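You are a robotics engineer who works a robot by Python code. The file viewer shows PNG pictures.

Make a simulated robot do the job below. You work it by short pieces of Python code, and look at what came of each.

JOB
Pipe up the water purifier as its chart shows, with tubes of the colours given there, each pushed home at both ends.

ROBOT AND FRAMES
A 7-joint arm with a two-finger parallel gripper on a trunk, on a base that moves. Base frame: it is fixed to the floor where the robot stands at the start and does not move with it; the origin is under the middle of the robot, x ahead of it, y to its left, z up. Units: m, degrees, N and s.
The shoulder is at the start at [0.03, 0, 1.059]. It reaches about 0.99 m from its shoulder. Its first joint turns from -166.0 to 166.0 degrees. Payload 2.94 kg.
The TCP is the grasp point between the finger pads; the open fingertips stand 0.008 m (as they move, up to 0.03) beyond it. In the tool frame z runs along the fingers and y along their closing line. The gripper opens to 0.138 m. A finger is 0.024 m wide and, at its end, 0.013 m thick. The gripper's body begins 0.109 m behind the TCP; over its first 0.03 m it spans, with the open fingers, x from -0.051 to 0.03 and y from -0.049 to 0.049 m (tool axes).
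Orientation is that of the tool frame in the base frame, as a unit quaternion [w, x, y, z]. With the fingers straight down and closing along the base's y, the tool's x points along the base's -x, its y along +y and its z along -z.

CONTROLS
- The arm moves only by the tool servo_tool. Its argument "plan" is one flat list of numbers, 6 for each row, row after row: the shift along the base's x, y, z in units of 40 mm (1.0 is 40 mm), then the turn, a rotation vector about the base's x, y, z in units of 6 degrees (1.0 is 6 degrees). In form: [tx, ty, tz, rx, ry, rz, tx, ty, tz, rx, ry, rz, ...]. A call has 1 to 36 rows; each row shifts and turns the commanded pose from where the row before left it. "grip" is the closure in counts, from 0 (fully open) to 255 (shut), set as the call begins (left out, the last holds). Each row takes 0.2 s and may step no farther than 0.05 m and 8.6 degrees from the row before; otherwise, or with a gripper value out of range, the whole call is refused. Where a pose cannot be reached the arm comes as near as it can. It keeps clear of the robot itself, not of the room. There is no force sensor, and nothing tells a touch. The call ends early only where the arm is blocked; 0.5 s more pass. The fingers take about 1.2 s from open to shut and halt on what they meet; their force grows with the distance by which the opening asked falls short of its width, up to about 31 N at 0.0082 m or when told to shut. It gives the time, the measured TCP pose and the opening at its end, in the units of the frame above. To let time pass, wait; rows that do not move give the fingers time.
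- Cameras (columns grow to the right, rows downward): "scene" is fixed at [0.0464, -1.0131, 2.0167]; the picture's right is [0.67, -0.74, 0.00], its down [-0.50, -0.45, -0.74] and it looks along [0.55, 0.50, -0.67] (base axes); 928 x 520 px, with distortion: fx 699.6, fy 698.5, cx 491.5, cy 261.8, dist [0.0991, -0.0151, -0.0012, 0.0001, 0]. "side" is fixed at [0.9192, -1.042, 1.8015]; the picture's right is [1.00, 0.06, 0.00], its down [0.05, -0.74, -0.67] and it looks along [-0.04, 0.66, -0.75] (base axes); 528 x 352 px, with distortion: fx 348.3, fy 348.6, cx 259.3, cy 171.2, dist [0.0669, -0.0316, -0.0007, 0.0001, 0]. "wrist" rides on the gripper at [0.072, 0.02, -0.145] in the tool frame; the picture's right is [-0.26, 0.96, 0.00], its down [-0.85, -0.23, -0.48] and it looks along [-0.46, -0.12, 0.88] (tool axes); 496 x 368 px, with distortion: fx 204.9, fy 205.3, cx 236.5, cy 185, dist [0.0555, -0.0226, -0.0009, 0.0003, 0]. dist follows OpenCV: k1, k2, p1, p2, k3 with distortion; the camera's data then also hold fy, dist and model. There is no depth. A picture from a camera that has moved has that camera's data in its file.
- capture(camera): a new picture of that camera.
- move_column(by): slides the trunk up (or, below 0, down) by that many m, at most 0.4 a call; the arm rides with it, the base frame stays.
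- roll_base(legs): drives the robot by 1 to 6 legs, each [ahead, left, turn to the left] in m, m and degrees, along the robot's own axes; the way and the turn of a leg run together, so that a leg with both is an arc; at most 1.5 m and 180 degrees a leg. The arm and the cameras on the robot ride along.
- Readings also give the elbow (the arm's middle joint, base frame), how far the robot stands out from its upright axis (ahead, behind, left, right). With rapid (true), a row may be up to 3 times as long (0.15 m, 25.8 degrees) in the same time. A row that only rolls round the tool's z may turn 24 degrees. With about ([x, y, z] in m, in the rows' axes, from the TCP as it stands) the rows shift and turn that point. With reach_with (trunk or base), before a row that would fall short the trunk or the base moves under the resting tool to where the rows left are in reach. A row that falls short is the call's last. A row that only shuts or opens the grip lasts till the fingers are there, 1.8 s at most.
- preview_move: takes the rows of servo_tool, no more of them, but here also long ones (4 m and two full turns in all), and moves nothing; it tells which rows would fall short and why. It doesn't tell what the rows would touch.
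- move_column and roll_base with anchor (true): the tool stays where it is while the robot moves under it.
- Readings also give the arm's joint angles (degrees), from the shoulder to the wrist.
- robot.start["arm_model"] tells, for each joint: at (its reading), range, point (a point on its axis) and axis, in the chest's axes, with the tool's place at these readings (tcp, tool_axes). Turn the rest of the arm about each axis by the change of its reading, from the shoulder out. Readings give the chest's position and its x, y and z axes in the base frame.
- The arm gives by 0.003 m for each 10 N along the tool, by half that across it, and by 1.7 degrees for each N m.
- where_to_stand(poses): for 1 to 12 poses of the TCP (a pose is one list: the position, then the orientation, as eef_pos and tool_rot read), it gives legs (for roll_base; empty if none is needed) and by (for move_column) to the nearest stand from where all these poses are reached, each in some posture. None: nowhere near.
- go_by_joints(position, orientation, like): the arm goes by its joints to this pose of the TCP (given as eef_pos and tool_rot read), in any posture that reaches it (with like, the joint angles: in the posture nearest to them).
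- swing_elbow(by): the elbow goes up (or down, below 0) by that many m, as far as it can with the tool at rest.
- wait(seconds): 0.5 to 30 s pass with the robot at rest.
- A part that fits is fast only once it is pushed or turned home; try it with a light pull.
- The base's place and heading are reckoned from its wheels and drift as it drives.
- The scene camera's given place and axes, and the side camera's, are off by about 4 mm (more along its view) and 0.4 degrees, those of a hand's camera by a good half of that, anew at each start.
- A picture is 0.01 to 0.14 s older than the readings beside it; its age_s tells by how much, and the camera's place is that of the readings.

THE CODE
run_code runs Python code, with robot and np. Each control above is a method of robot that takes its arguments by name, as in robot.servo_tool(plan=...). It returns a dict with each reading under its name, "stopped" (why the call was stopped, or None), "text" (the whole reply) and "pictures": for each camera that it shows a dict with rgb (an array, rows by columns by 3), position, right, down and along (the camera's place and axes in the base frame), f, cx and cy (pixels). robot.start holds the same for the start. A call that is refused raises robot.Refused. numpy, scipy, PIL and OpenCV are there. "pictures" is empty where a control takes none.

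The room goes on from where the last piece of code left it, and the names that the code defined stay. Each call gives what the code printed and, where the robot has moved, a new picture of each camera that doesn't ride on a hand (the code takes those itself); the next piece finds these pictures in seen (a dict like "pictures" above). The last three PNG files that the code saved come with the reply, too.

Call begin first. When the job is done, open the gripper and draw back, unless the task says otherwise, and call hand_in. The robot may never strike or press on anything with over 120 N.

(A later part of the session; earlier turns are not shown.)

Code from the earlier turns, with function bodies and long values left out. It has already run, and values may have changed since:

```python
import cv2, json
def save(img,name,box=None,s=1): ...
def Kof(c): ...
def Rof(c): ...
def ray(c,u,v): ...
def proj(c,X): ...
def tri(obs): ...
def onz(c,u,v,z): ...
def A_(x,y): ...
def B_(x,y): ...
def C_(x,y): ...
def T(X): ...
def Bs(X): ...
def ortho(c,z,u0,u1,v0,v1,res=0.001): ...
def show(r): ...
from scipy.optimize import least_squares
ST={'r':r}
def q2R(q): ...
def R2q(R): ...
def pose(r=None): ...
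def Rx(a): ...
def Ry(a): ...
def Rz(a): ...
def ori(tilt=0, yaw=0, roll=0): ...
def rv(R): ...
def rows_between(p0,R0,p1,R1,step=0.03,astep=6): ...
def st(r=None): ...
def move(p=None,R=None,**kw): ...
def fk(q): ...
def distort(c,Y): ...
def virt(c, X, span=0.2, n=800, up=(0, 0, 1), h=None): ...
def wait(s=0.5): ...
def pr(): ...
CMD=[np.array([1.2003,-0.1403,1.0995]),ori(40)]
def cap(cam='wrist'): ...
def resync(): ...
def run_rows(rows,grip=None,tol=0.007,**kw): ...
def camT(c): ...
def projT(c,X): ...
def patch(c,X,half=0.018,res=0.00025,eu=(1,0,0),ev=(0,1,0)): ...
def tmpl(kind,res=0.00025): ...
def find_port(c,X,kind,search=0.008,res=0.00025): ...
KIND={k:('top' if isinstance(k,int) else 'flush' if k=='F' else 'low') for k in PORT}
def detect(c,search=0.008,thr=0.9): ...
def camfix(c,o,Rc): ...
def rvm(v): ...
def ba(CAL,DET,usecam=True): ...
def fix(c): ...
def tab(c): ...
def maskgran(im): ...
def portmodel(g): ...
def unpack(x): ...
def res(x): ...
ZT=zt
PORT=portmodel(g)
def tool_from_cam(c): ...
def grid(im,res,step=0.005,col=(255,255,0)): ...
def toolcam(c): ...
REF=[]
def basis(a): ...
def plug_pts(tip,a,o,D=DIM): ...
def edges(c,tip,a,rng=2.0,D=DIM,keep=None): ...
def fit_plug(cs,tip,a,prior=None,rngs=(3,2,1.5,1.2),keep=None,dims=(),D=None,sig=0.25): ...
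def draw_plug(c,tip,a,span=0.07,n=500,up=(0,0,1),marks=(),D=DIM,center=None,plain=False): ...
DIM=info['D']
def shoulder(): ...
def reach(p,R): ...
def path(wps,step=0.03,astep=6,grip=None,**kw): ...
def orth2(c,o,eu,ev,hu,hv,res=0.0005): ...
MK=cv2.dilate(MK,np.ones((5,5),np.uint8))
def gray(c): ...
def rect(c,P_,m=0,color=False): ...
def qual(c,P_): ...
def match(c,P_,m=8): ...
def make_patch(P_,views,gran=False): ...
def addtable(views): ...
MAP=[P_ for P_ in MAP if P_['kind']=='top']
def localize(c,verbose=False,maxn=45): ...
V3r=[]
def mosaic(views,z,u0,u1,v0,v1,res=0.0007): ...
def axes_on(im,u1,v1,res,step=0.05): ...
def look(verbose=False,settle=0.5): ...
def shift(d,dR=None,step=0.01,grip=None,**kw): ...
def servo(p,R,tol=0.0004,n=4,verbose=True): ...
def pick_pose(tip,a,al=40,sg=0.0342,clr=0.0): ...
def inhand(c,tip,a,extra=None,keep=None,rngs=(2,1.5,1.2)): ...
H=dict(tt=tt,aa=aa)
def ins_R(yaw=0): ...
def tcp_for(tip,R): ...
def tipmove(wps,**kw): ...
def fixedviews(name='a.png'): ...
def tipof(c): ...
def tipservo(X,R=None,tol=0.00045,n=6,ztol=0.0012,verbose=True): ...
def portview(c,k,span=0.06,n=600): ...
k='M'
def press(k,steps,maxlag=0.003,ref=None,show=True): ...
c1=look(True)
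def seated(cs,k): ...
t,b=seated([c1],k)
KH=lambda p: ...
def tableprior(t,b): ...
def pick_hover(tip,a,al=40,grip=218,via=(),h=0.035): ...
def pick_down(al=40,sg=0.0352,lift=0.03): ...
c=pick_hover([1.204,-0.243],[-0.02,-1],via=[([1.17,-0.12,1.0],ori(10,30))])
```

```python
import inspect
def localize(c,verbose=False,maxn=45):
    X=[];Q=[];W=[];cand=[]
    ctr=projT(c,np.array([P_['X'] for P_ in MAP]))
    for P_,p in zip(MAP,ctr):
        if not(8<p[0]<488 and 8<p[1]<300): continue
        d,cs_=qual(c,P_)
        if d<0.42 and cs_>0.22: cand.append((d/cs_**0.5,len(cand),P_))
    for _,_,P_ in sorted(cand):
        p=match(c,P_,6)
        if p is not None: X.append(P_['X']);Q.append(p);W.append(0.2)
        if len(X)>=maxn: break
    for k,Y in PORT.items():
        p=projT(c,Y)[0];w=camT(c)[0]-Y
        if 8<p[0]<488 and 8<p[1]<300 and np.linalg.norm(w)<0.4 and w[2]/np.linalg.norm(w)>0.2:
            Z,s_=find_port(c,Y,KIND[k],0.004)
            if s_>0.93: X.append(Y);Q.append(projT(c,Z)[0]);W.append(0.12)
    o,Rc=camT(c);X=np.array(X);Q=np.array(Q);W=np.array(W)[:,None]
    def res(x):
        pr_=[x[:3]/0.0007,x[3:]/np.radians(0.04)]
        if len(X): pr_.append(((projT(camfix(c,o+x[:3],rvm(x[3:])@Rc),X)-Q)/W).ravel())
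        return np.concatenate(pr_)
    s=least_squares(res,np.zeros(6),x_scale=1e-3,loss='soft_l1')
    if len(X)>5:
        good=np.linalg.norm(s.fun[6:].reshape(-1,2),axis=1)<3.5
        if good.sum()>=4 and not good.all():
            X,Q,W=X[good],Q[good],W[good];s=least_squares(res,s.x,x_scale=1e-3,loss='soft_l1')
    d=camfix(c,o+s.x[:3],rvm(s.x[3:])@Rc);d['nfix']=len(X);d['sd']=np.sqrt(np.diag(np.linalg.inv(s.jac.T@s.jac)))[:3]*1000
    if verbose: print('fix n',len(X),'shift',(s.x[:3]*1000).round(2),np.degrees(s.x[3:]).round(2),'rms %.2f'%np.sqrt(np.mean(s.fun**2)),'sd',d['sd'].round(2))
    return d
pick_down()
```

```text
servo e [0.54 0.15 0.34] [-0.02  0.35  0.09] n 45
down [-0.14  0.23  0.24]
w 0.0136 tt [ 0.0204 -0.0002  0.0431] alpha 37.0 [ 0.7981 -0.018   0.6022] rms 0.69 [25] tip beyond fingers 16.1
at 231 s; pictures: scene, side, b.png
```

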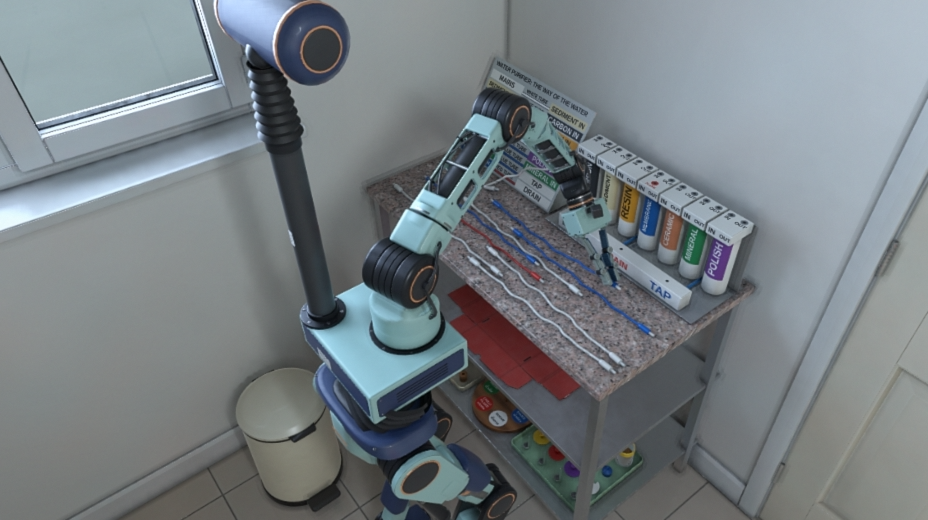

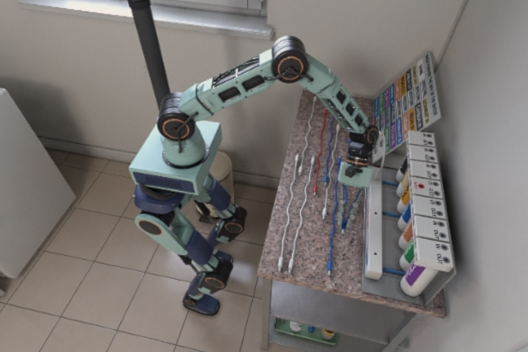

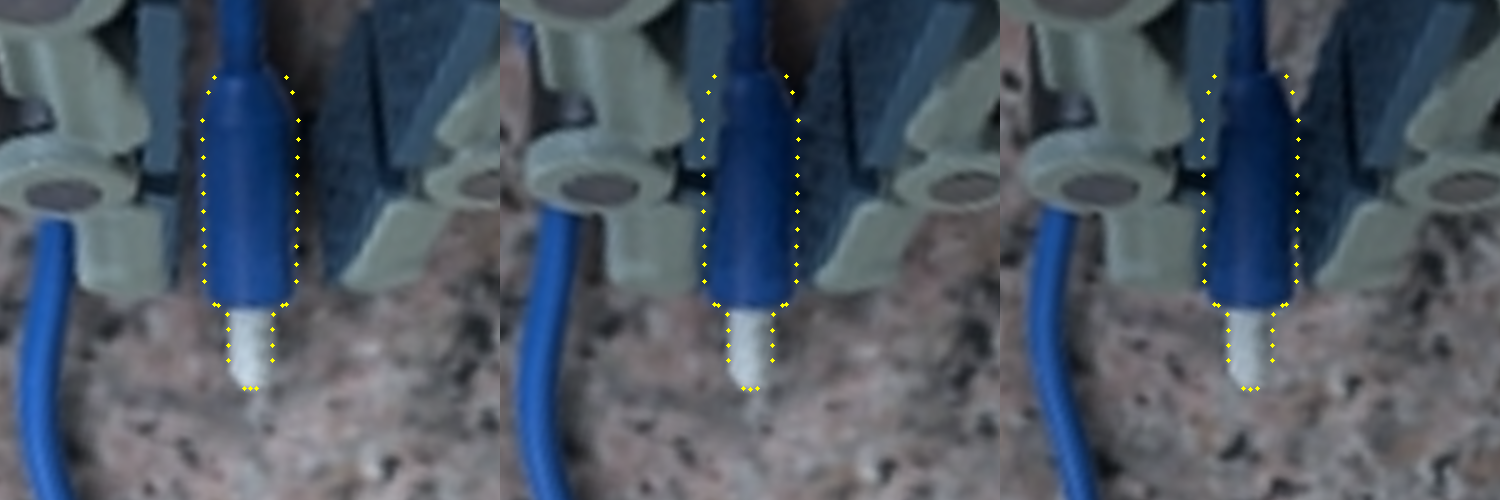

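```python
PL={'b2R':([1.204,-0.243],-1),'b1R':([1.177,-0.378],-1),'w3R':([1.141,-0.182],-1),'b0R':([1.131,-0.031],-1),'rR':([1.099,-0.088],-1),'w2R':([1.060,-0.398],-1),'w1R':([1.029,-0.399],-1),'w0R':([1.033,-0.006],-1),'w4R':([1.236,-0.153],-1),'w2L':([1.073,0.109],1),'w1L':([1.01,0.108],1),'b1L':([1.173,0.129],1)}
PLF={}
for nme,(xy,sg) in PL.items():
    t=np.array([*xy,ZT+0.007]);a_=np.array([0,sg,0.]);cs=[]
    for c_ in REF[12:]+V3r:
        q=projT(c_,[t,t-a_*0.047])
        if q.min()>10 and q[:,0].max()<486 and q[:,1].max()<300 and not MK[q[:,1].astype(int),q[:,0].astype(int)].any() and np.linalg.norm(camT(c_)[0]-t)<0.33: cs.append(c_)
    if len(cs)<2: print(nme,'few');continue
    t,b,info=fit_plug(cs,t,a_);PLF[nme]=(t,b)
    print(nme,len(cs),t,b,'tip h %.1f'%((t[2]-ZT)*1000),'h at 37 %.1f'%(((t-b*0.037)[2]-ZT)*1000),'rms %.2f'%info['rms'])
Ri=ins_R()
tipmove([([1.20,-0.28,0.93],None),([1.22,-0.36,1.0],Ri)],step=0.02,astep=5);st()
fixedviews()
```

```text
b2R 11 [ 1.2042 -0.2429  0.8085] [-0.0193 -0.9997  0.0125] tip h 6.7 h at 37 6.3 rms 0.90
b1R 3 [ 1.1774 -0.3781  0.8082] [ 0.0035 -1.     -0.0037] tip h 6.3 h at 37 6.5 rms 0.81
w3R 13 [ 1.1412 -0.1817  0.8085] [-0.0306 -0.9995  0.0038] tip h 6.7 h at 37 6.5 rms 0.65
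b0R 10 [ 1.1321 -0.032   0.8087] [ 0.003 -1.     0.   ] tip h 6.9 h at 37 6.9 rms 0.85
rR 11 [ 1.0993 -0.0876  0.8086] [ 0.0131 -0.9997  0.0188] tip h 6.8 h at 37 6.1 rms 0.80
w2R 2 [ 1.06   -0.3974  0.8079] [-0.035  -0.9992 -0.017 ] tip h 6.1 h at 37 6.7 rms 0.73
w1R few
w0R 6 [ 1.0333 -0.0066  0.8085] [-0.0066 -1.     -0.0027] tip h 6.7 h at 37 6.8 rms 0.71
w4R 13 [ 1.2368 -0.1532  0.8087] [-0.0094 -0.9999  0.0113] tip h 6.8 h at 37 6.4 rms 0.63
w2L 6 [1.0739 0.109  0.8086] [0.0241 0.9997 0.0066] tip h 6.8 h at 37 6.5 rms 0.74
w1L 4 [1.0099 0.1073 0.8086] [-0.0411  0.9992 -0.0017] tip h 6.8 h at 37 6.8 rms 0.71
b1L 6 [1.1738 0.1288 0.8089] [-0.003   1.      0.0092] tip h 7.1 h at 37 6.7 rms 0.85
t 238.2 p [ 1.1998 -0.364   1.0431] z [ 0.804  0.007 -0.595] y [0.002 1.    0.016] w 0.0136 q [92.5, 41.7, 71.8, 126.0, 35.8, -9.5, -80.1] chest z 1.1402
at 239 s; pictures: scene, side, a.png
```

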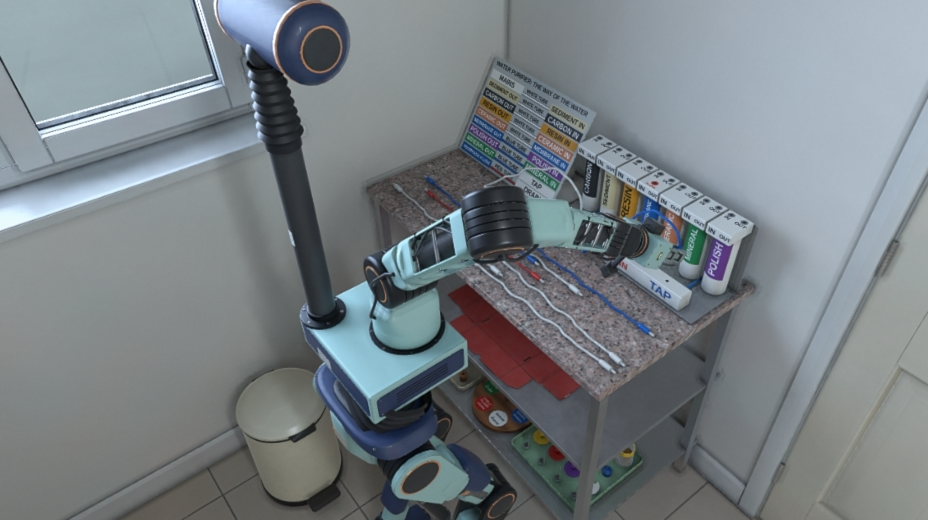

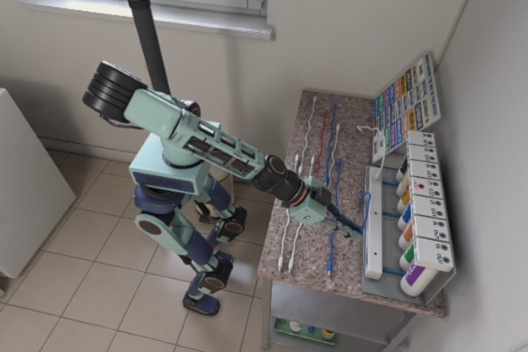

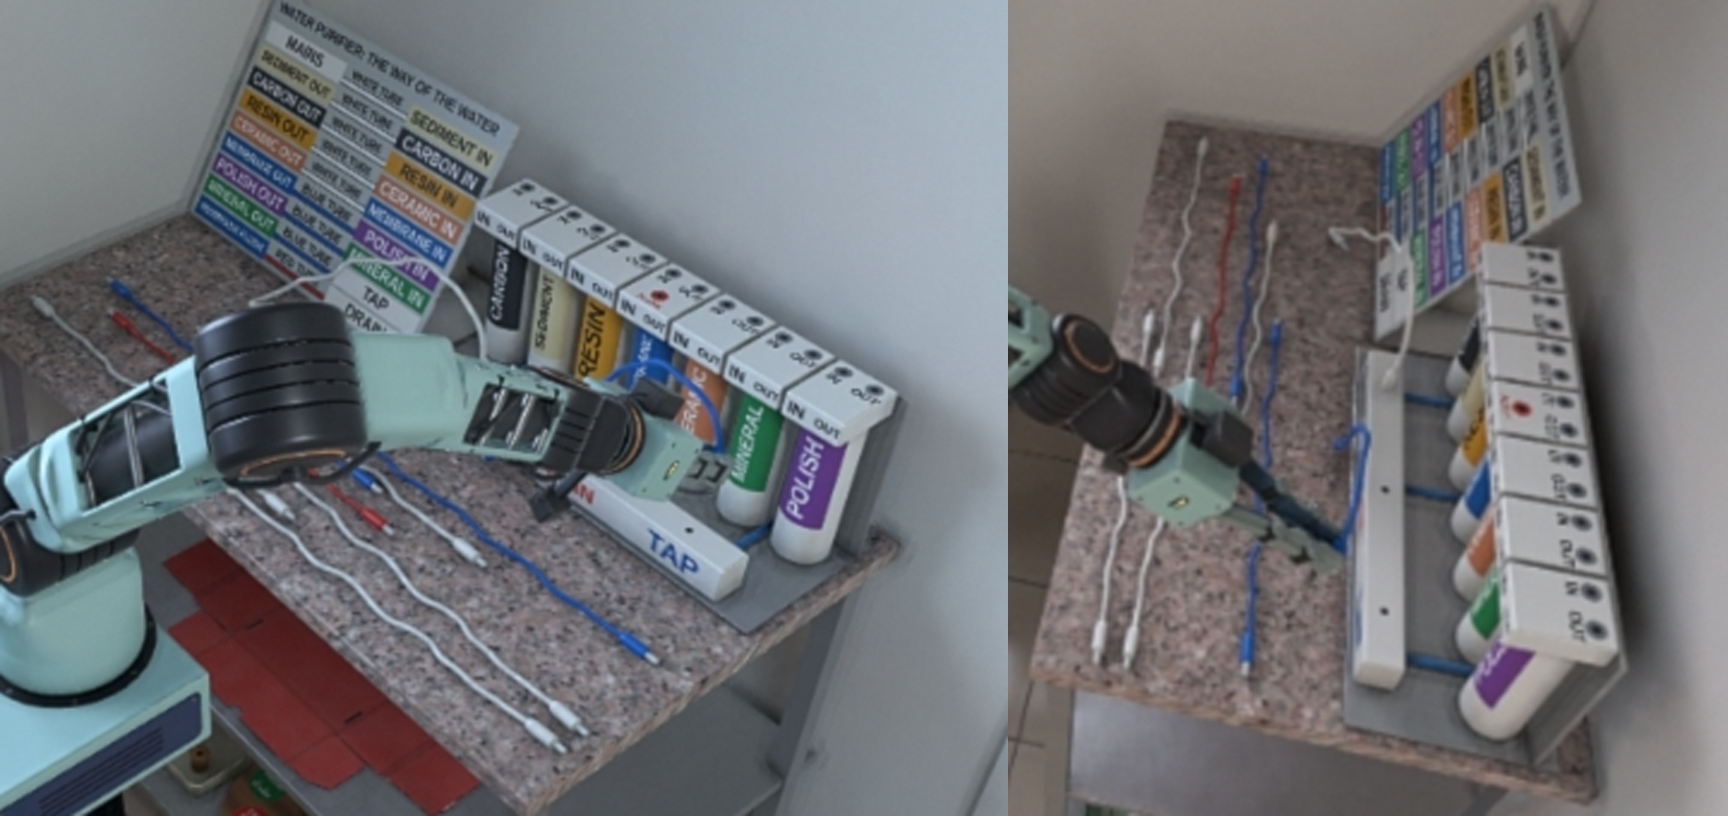

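```python
def tableprior(t,b): return [((t-b*0.02)[2]-ZT-0.0066)/0.00015,(b[2]-0.006)/0.007]
def inhand(c,tip,a,extra=None,keep=None,rngs=(2,1.5,1.2)):
    p,R=c['p'],c['R']
    def prior(t,b):
        tt=R.T@(t-p);bb=R.T@b;g_=tt-bb*0.03
        return [(g_[1]-0.0001)/0.0005,bb[1]/0.01]+(extra(t,b) if extra else [])
    t,b,info=fit_plug([c],tip,a,prior=prior,keep=keep,rngs=rngs)
    return t,b,R.T@(t-p),R.T@b,info
H['tt']=np.array([0.0199,-0.0003,0.0449]);H['aa']=np.array([np.cos(np.radians(39.7)),-0.005,np.sin(np.radians(39.7))]);H['aa']/=np.linalg.norm(H['aa'])
Ri=ins_R();k=13
tipmove([([1.26,-0.45,1.0],Ri),([1.33,-0.41,1.035],Ri),(PORT[k]+[0,0,0.018],Ri)],step=0.02,astep=5);st()
c=tipservo(PORT[k]+[0,0,0.008],tol=0.001)
fixedviews();save(c['rgb'][::-1,::-1],'b.png',s=2);save(portview(c,k),'c.png')
```

```text
t 246.3 p [ 1.4078 -0.3808  1.0787] z [ 0.773  0.001 -0.635] y [0.003 1.    0.005] w 0.0136 q [35.7, 40.8, 19.0, 80.7, 30.5, 15.3, -52.0] chest z 1.1401 
 tip e [ -1.57   1.71 -10.31] [-0.09  0.4   0.  ] n 12 [0.15 0.14 0.16]
 tip e [ 0.41  0.03 -0.54] [0.01 0.43 0.  ] n 12 [0.15 0.18 0.15]
at 250 s; pictures: scene, side, a.png, b.png, c.png
```

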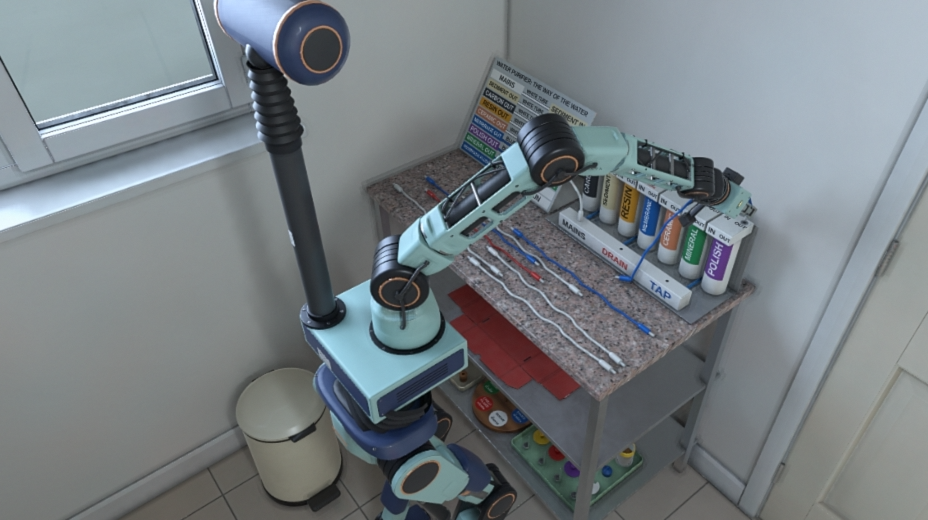

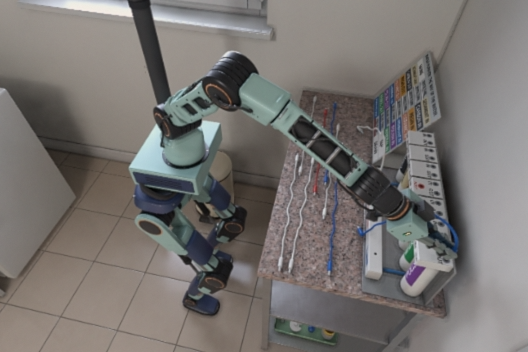

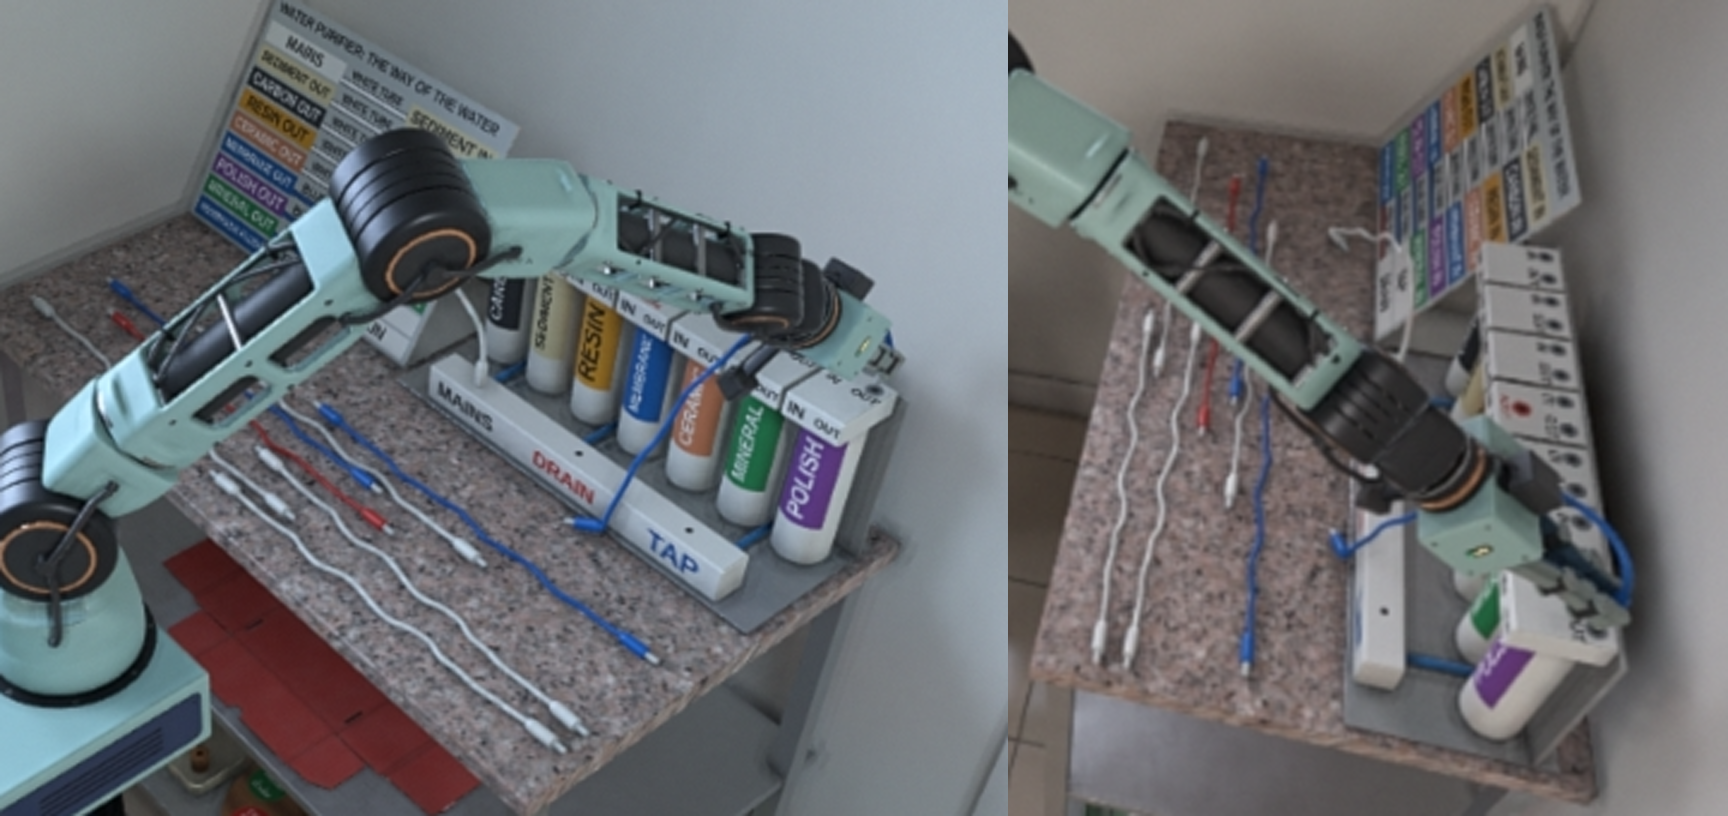

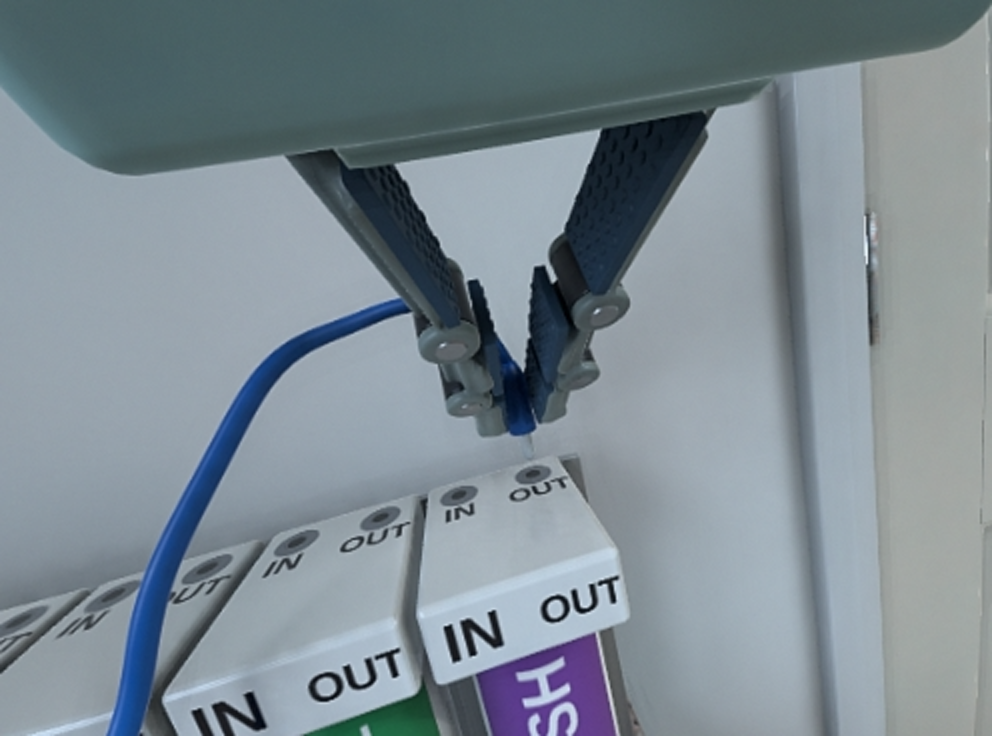

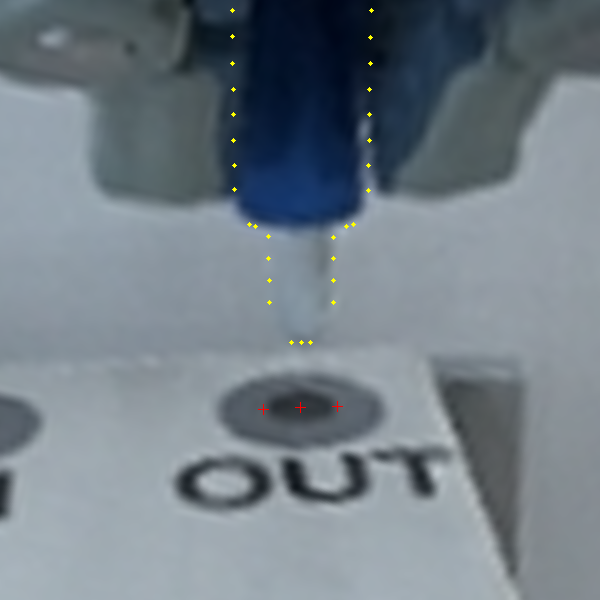

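```python
def push_home(k,off=(0,0)):
    c=tipservo(PORT[k]+[off[0],off[1],0.0028],verbose=False);t,b=tipof(c);print('start',((t-PORT[k])*1000).round(2),'n',c['nfix'],c['sd'].round(2))
    ref=t[2]-CMD[0][2];ST['pref']=ref;ims=[portview(c,k,0.06,400)];log=[]
    def step(dz,keep=False):
        shift([0,0,-dz],tol=0.013);c=look();t,b=tipof(c);lag=t[2]-CMD[0][2]-ref;d=PORT[k][2]-t[2]
        log.append('%.1f/%.1f(%.1f,%.1f)'%(d*1000,lag*1000,*((t-PORT[k])[:2]*1000)))
        if keep: ims.append(portview(c,k,0.06,400))
        return d,lag
    def fin():
        print(' depth/lag:',' '.join(log));ii=ims[-6:];ii+=[np.zeros_like(ii[0])]*(-len(ii)%3)
        save(np.vstack([np.hstack(ii[i:i+3]) for i in range(0,len(ii),3)]),'c.png')
    for i in range(16):
        d,lag=step(0.002,i in(1,3))
        if d<0.0035 and lag>0.0032:
            ims.append(portview(ST['c'],k,0.06,400));step(-0.007,True);fin();print('MISSED');return False
        if lag>0.0068 and d>0.0125 or lag>0.0085: break
    ims.append(portview(ST['c'],k,0.06,400));dmax=d
    if d<0.0128: step(-lag+0.001,True);fin();print('NOT HOME');return False
    step(-lag);d2,lag=step(-0.0028,True)
    d3,lag=step(0.0045-lag);d4,lag=step(-lag+0.0003,True);fin()
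    print('home %.2f, under the pull %.2f, w %.4f'%(dmax*1000,d2*1000,ST['c']['w']));return True
def release(k,back=0.05,grip=216):
    run_rows([[0]*6]*2,grip=grip);shift(-back*CMD[1][:,2],step=0.015);c1=look(True);t,b=seated([c1],k)
    save(np.hstack([draw_plug(c1,t,b,0.07,500,center=PORT[k]+[0,0,0.015]),draw_plug(c1,t,b,0.07,500,center=PORT[k]+[0,0,0.015],plain=True)]),'b.png')
ok=push_home(13)
if ok: release(13)
```

```text
start [-0.13 -0.33  2.81] n 12 [0.14 0.13 0.15]
 depth/lag: -0.3/-0.6(0.0,-0.3) 1.7/-0.5(-0.0,-0.2) 3.0/0.2(-0.1,-0.2) 4.0/1.2(-0.0,-0.1) 4.6/2.5(0.0,-0.1) 7.4/1.7(0.0,-0.1) 8.0/3.2(-0.1,-0.2) 8.4/4.8(0.1,-0.2) 9.1/6.1(0.2,-0.3) 9.6/7.6(0.2,-0.4) 13.2/6.0(0.2,-0.4) 14.0/7.2(0.3,-0.4) 13.9/0.1(0.0,-0.4) 14.0/-2.9(0.1,-0.3) 13.9/4.6(0.3,-0.4) 14.0/0.2(0.2,-0.4)
home 13.98, under the pull 14.05, w 0.0136
fix n 15 shift [0.37 0.56 0.44] [-0.03 -0.    0.03] rms 0.49 sd [0.17 0.16 0.17]
seat 13 [  0.03  -0.02 -14.87] [-0.6 -0.4] 0.3
at 275 s; pictures: scene, side, c.png, b.png
```

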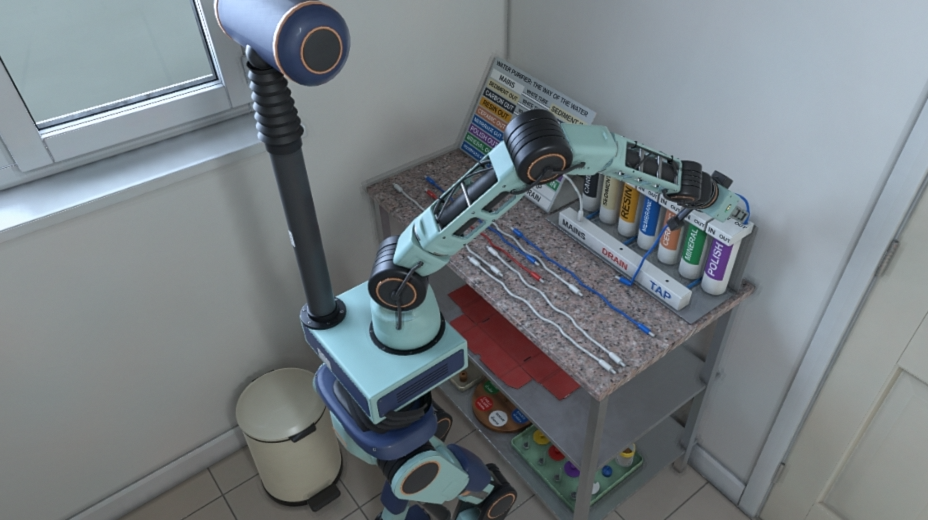

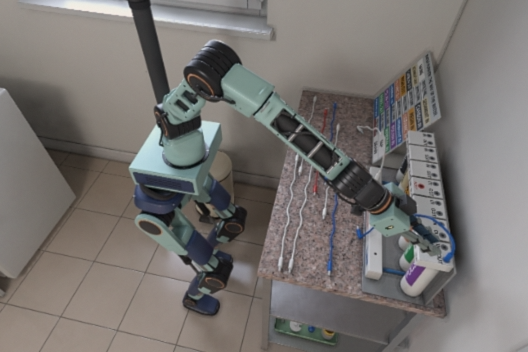

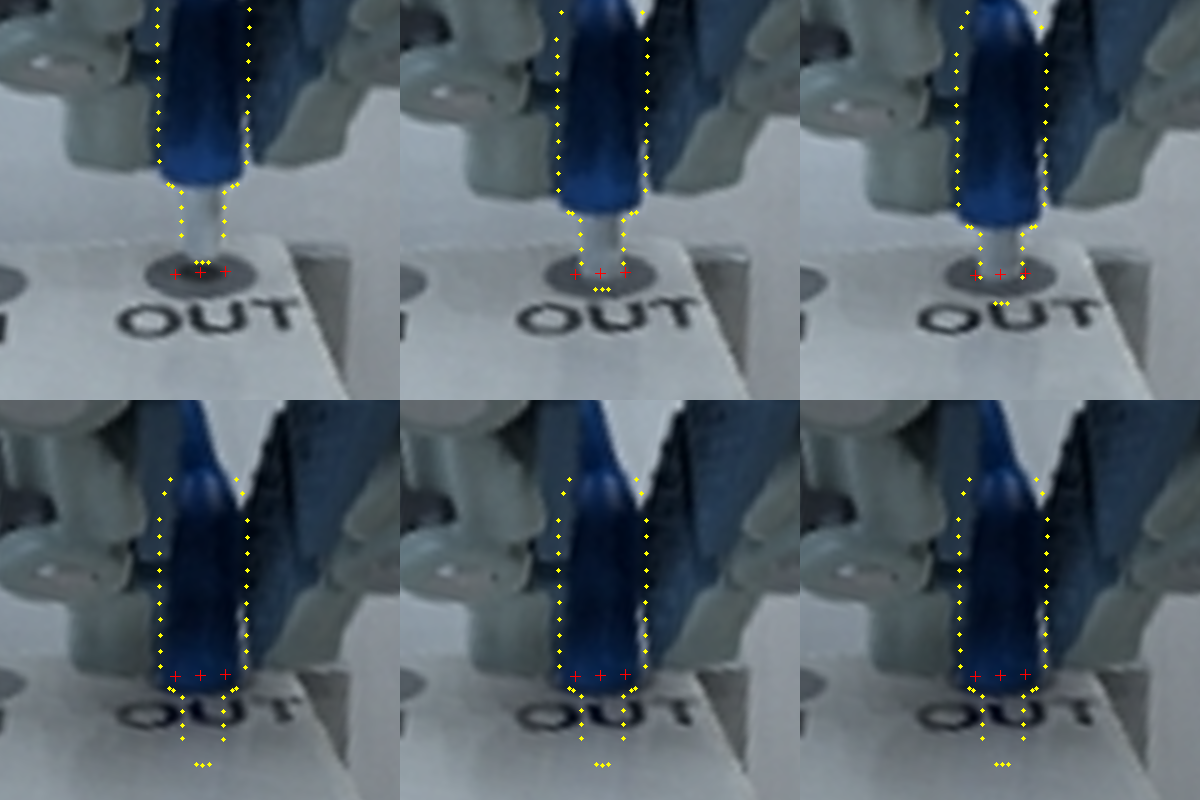

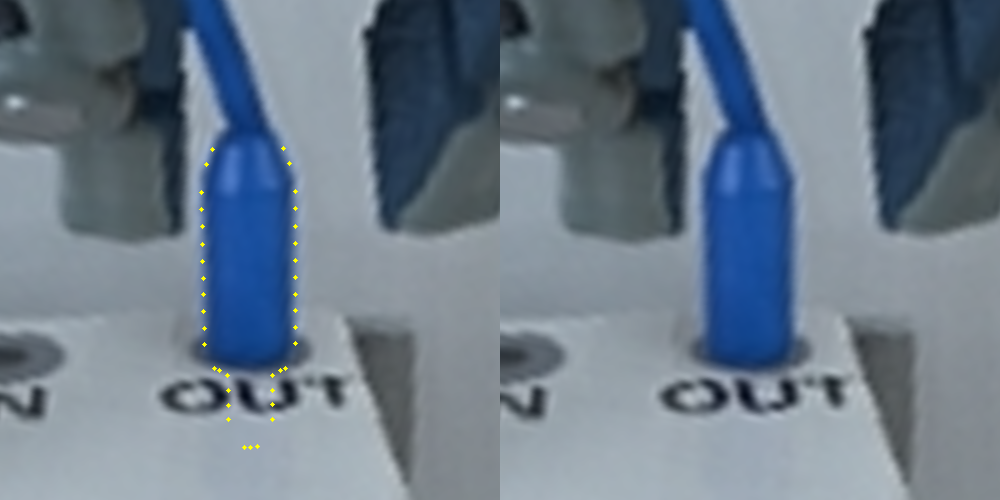

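```python
OFF=Bs([0.001,-0.008,0.0065])
def fcam(c):
    d=dict(c);d['position']=np.array(c['position'])+OFF;return d
def fixedviews(name='a.png'):
    s=fcam(cap('scene'));d=fcam(cap('side'))
    a_=cv2.resize(s['rgb'][60:400,380:800],None,fx=2.4,fy=2.4,interpolation=cv2.INTER_CUBIC)
    b_=cv2.resize(d['rgb'][50:322,250:490],None,fx=3,fy=3,interpolation=cv2.INTER_CUBIC)
    save(np.hstack([a_,b_]),name);ST['fx']=(s,d);return s,d
def ftri(p1,p2):
    s,d=ST['fx'];X,e=tri([(s,380+(p1[0]+.5)/2.4-.5,60+(p1[1]+.5)/2.4-.5),(d,250+(p2[0]-1008+.5)/3-.5,50+(p2[1]+.5)/3-.5)]);return T(X),e
path([([1.25,-0.38,1.12],None),([1.17,-0.27,0.97],ori(25,0))],step=0.025)
c1=look(True);move([1.17,-0.17,0.92],ori(15,-30));c2=look(True);st()
fixedviews();save(np.hstack([c1['rgb'][::-1,::-1],c2['rgb'][::-1,::-1]]),'b.png',s=1.6)
save(np.hstack([grid(patch(c_,[1.24,-0.21,ZT+0.0065],0.06,0.0002)[0],0.0002,0.01) for c_ in (c1,c2)]),'c.png')
```

```text
fix n 45 shift [-0.05 -0.1  -0.18] [ 0.01  0.01 -0.06] rms 0.46 sd [0.14 0.19 0.18]
fix n 45 shift [-0.3  -1.69 -1.21] [-0.01  0.01 -0.07] rms 0.67 sd [0.16 0.16 0.12]
t 280.5 p [ 1.172  -0.1716  0.9186] z [ 0.229 -0.136 -0.964] y [ 0.499  0.867 -0.004] w 0.0214 q [-21.6, 30.7, -23.6, 114.0, 7.9, 24.6, 26.0] chest z 1.1389
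at 280 s; pictures: scene, side, a.png, b.png, c.png
```

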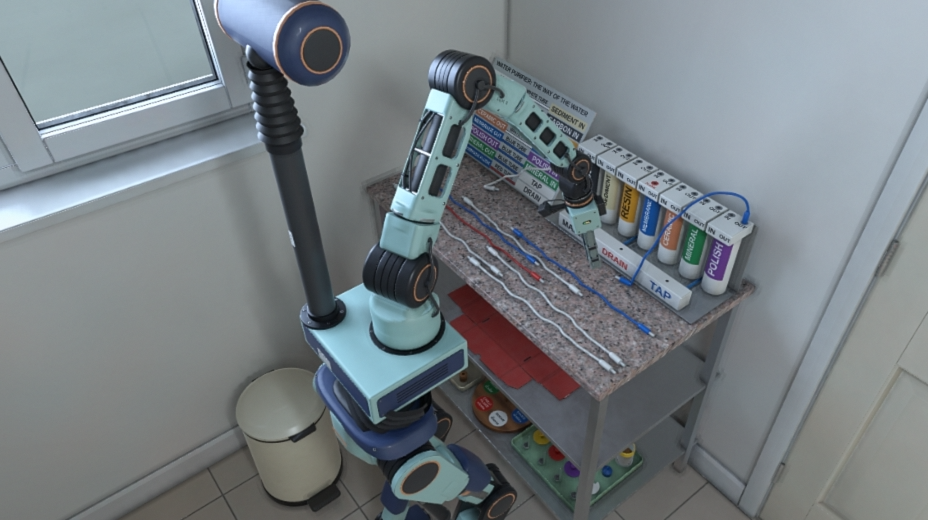

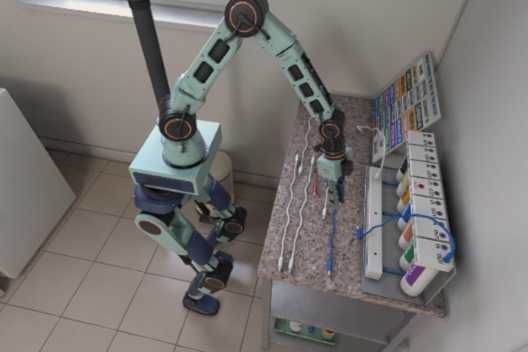

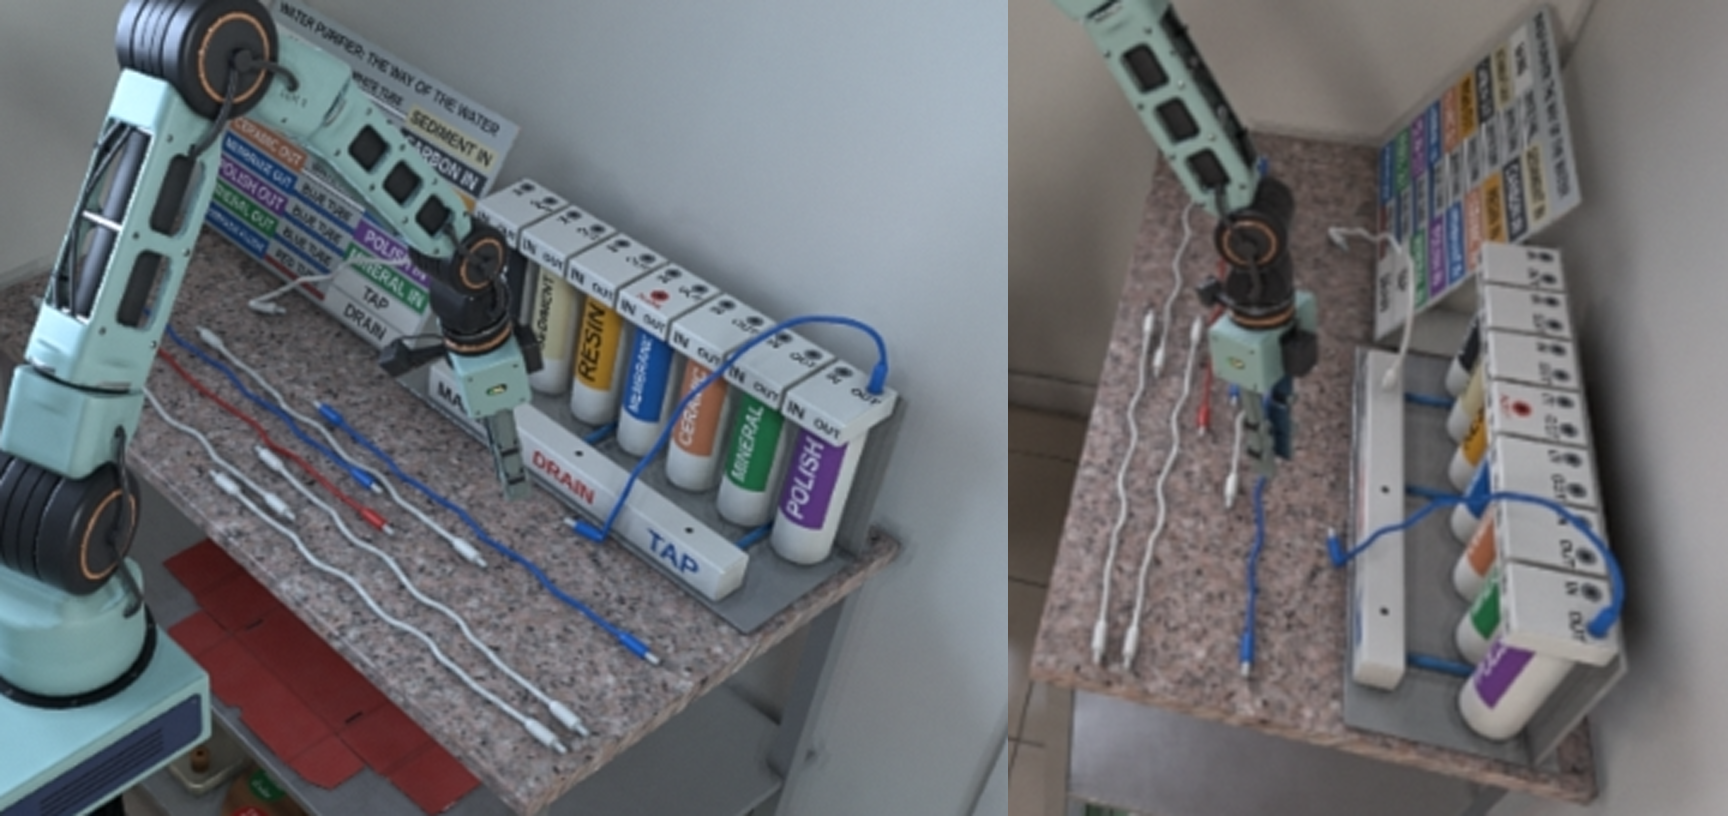

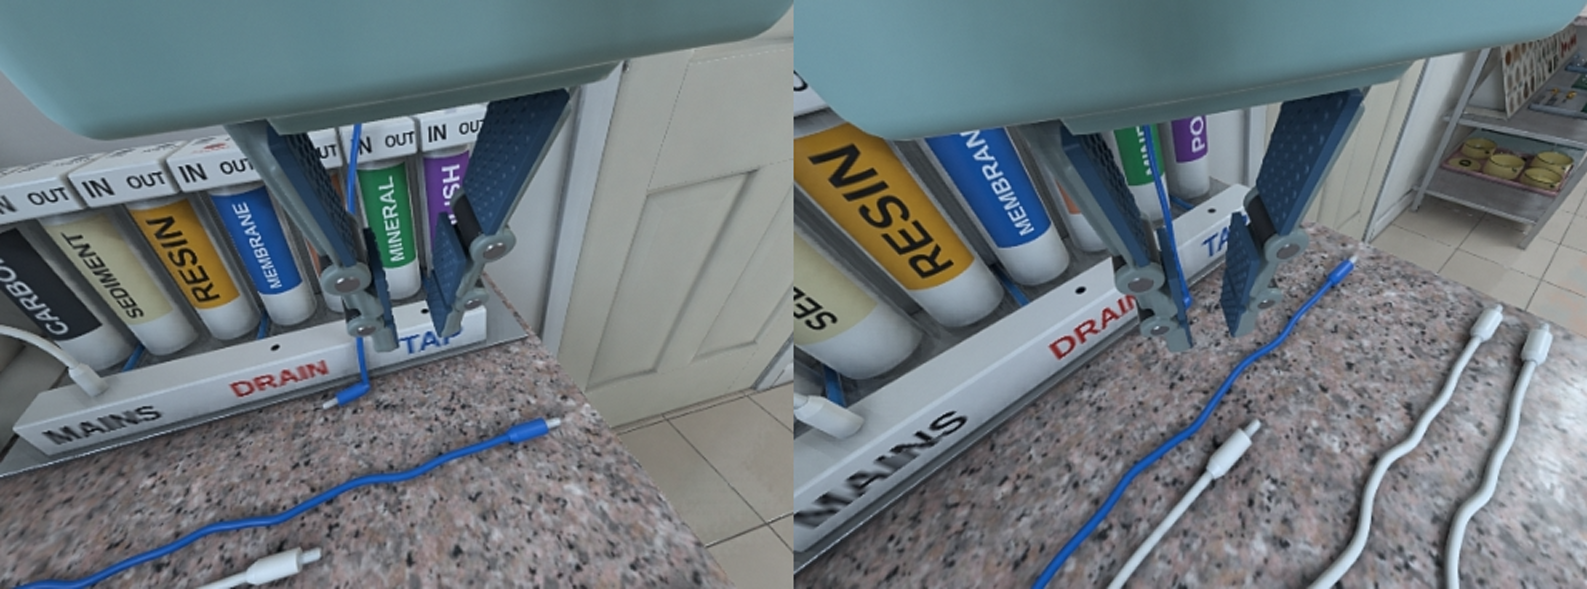

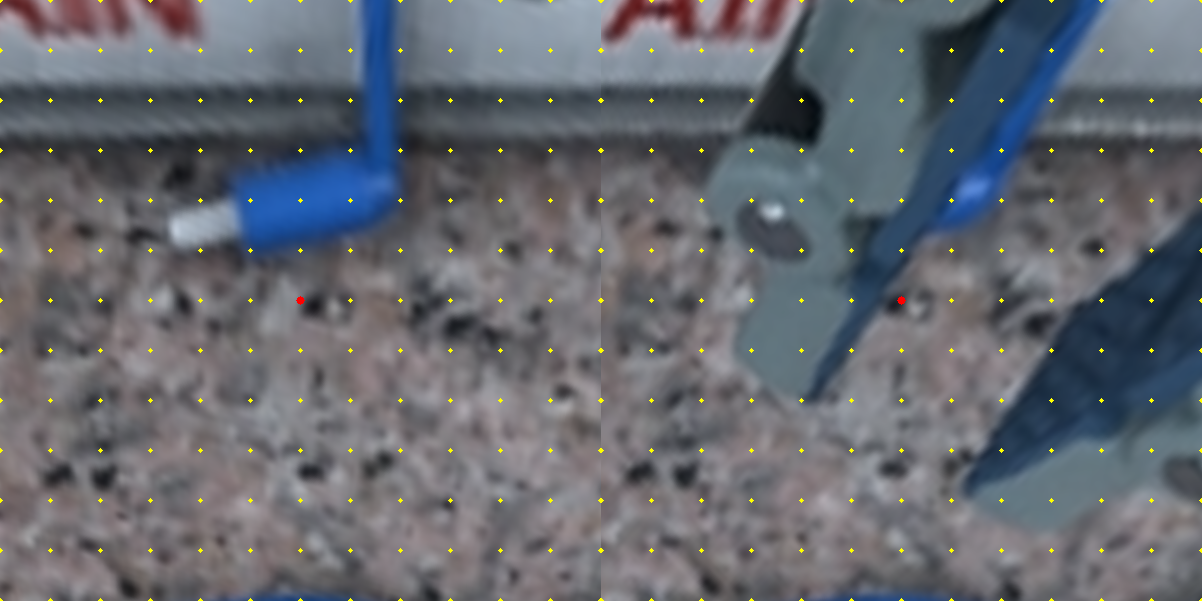

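```python
move([1.20,-0.27,0.93],ori(40,15),grip=150);c3=look(True)
move([1.20,-0.19,0.93],ori(40,-15));c4=look(True)
def colmask(rgb,col):
    f=rgb.astype(float);r_,g_,b_=f[...,0],f[...,1],f[...,2]
    if col=='blue': return (b_>1.5*g_)&(b_>2.3*r_)&(b_>45)
    if col=='red': return (r_>1.8*g_)&(r_>1.8*b_)&(r_>50)
vs=[virt(c_,[1.29,-0.23,0.89],0.25,700) for c_ in (c3,c4)]
save(np.hstack([v['rgb'] for v in vs]),'b.png')
def vtri(vs,*pts_):
    X,e=tri([(v,p[0]-i*v['rgb'].shape[1],p[1]) for i,(v,p) in enumerate(zip(vs,pts_))]);return T(X),e
def tube_at(cs,z,u0,u1,v0,v1,col):
    # the point of the plane z where all views show the tube's colour
    us=np.arange(u0,u1,0.0005);vv=np.arange(v0,v1,0.0005);U,V=np.meshgrid(us,vv,indexing='ij');X=np.stack([U.ravel(),V.ravel(),np.full(U.size,z)],1);m=np.ones(U.size,bool)
    for c_ in cs:
        q=np.round(projT(c_,X)).astype(int);ok=(q[:,0]>=0)&(q[:,0]<496)&(q[:,1]>=0)&(q[:,1]<368);mm=colmask(c_['rgb'],col);m&=ok;m[ok]&=mm[q[ok,1],q[ok,0]]
    return (X[m].mean(0),X[m].std(0),m.sum()) if m.any() else None
for z in (0.82,0.84,0.86,0.88,0.90,0.93,0.96): print(tube_at([c3,c4],z,1.24,1.36,-0.28,-0.19,'blue'))
```

```text
fix n 43 shift [ 0.91  1.33 -0.36] [ 0.12 -0.05 -0.07] rms 0.94 sd [0.12 0.18 0.23]
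fix n 46 shift [-0.21 -0.52 -0.55] [-0.   -0.02 -0.06] rms 0.66 sd [0.1  0.15 0.13]
(array([ 1.2532, -0.2169,  0.82  ]), array([0.0092, 0.0123, 0.    ]), np.int64(1623))
(array([ 1.276 , -0.2529,  0.84  ]), array([0.006 , 0.0235, 0.    ]), np.int64(456))
(array([ 1.2735, -0.2431,  0.86  ]), array([0.0129, 0.0195, 0.    ]), np.int64(267))
(array([ 1.2844, -0.234 ,  0.88  ]), array([0.004 , 0.0012, 0.    ]), np.int64(207))
(array([ 1.2905, -0.2373,  0.9   ]), array([0.0038, 0.0011, 0.    ]), np.int64(168))
(array([ 1.2921, -0.2381,  0.93  ]), array([0.0226, 0.0104, 0.    ]), np.int64(205))
(array([ 1.2711, -0.2306,  0.96  ]), array([0.0318, 0.0149, 0.    ]), np.int64(393))
at 285 s; pictures: scene, side, b.png
```

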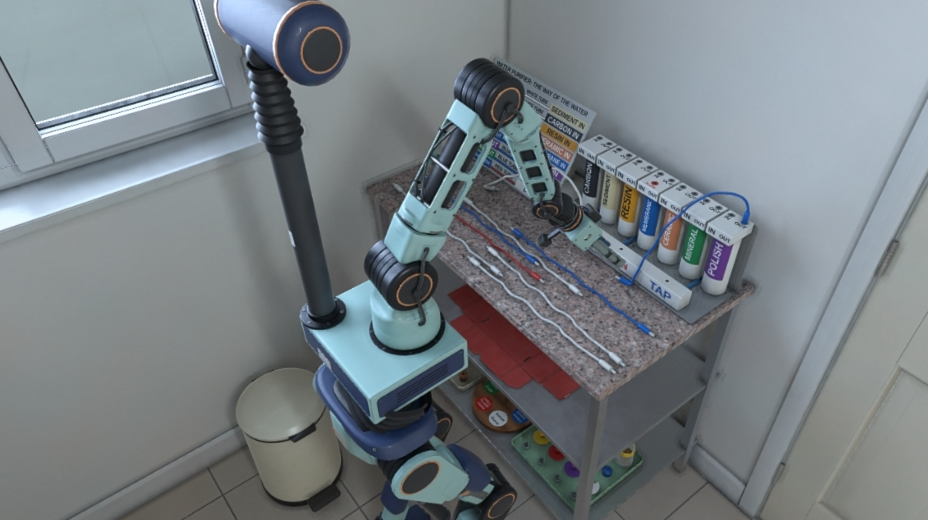

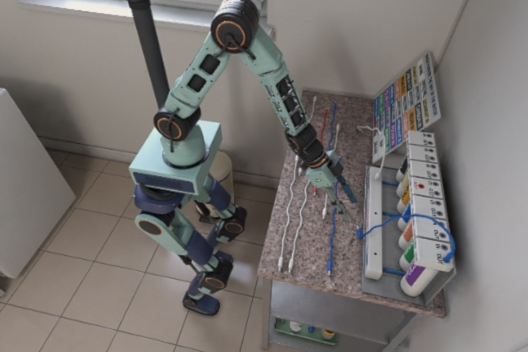

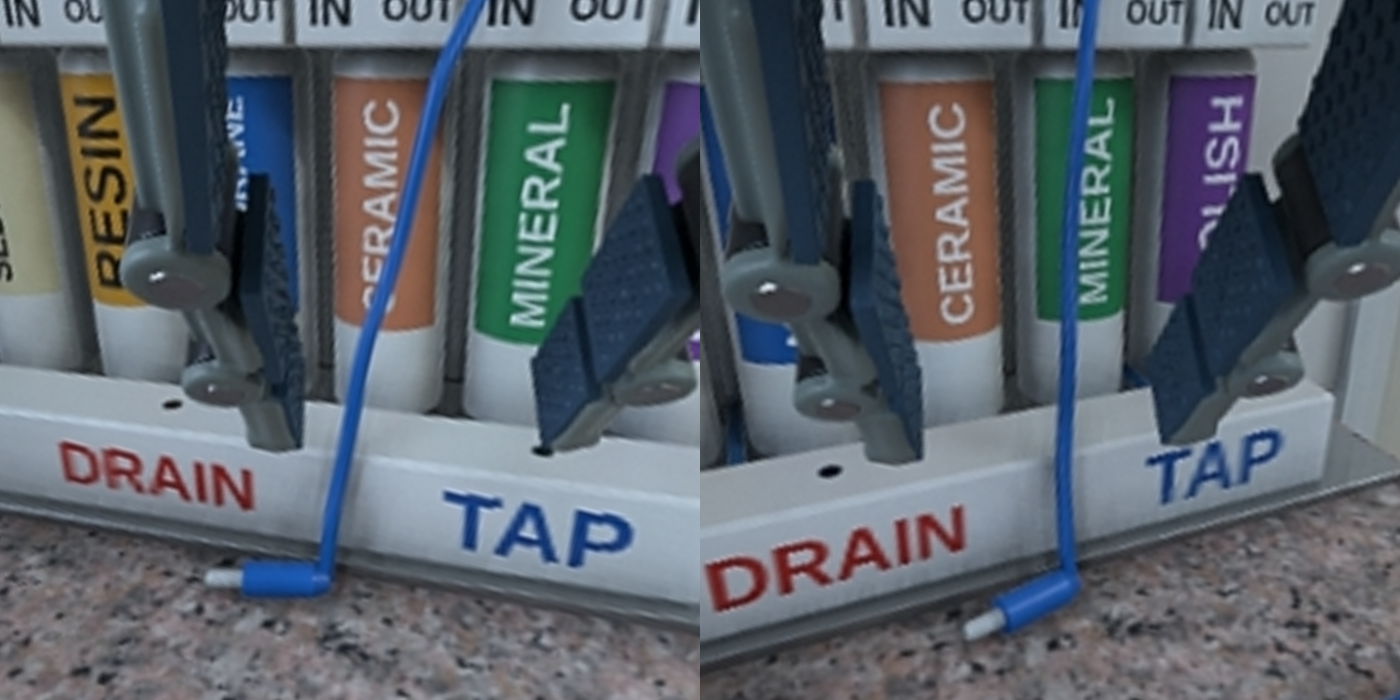

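```python
G=np.array([1.285,-0.234,0.883]);Rg=ori(40,0);pg=G-Rg@[0,0,0.012]
path([(pg-0.045*Rg[:,2],Rg)],grip=195);move(pg,Rg,step=0.012)
run_rows([[0]*6]*3,grip=248);print(ST['r']['gripper_width'])
path([(pg+[-0.015,0,0.03],None),(pg+[-0.04,0.005,0.06],None),(pg+[-0.07,0.03,0.06],None)],step=0.008)
wait(2);c=look(True);st()
fixedviews();save(virt(c,c['p']+[0,0,-0.07],0.25,700)['rgb'],'b.png')
```

```text
0.0053
fix n 35 shift [ 1.51 -0.36  0.84] [ 0.   -0.03 -0.04] rms 0.56 sd [0.12 0.18 0.19]
t 294.8 p [ 1.2071 -0.2058  0.9509] z [ 0.649 -0.001 -0.76 ] y [0.004 1.    0.001] w 0.0053 q [28.9, 25.7, 22.9, 128.9, 10.9, -13.0, -22.4] chest z 1.1389
at 295 s; pictures: scene, side, a.png, b.png
```

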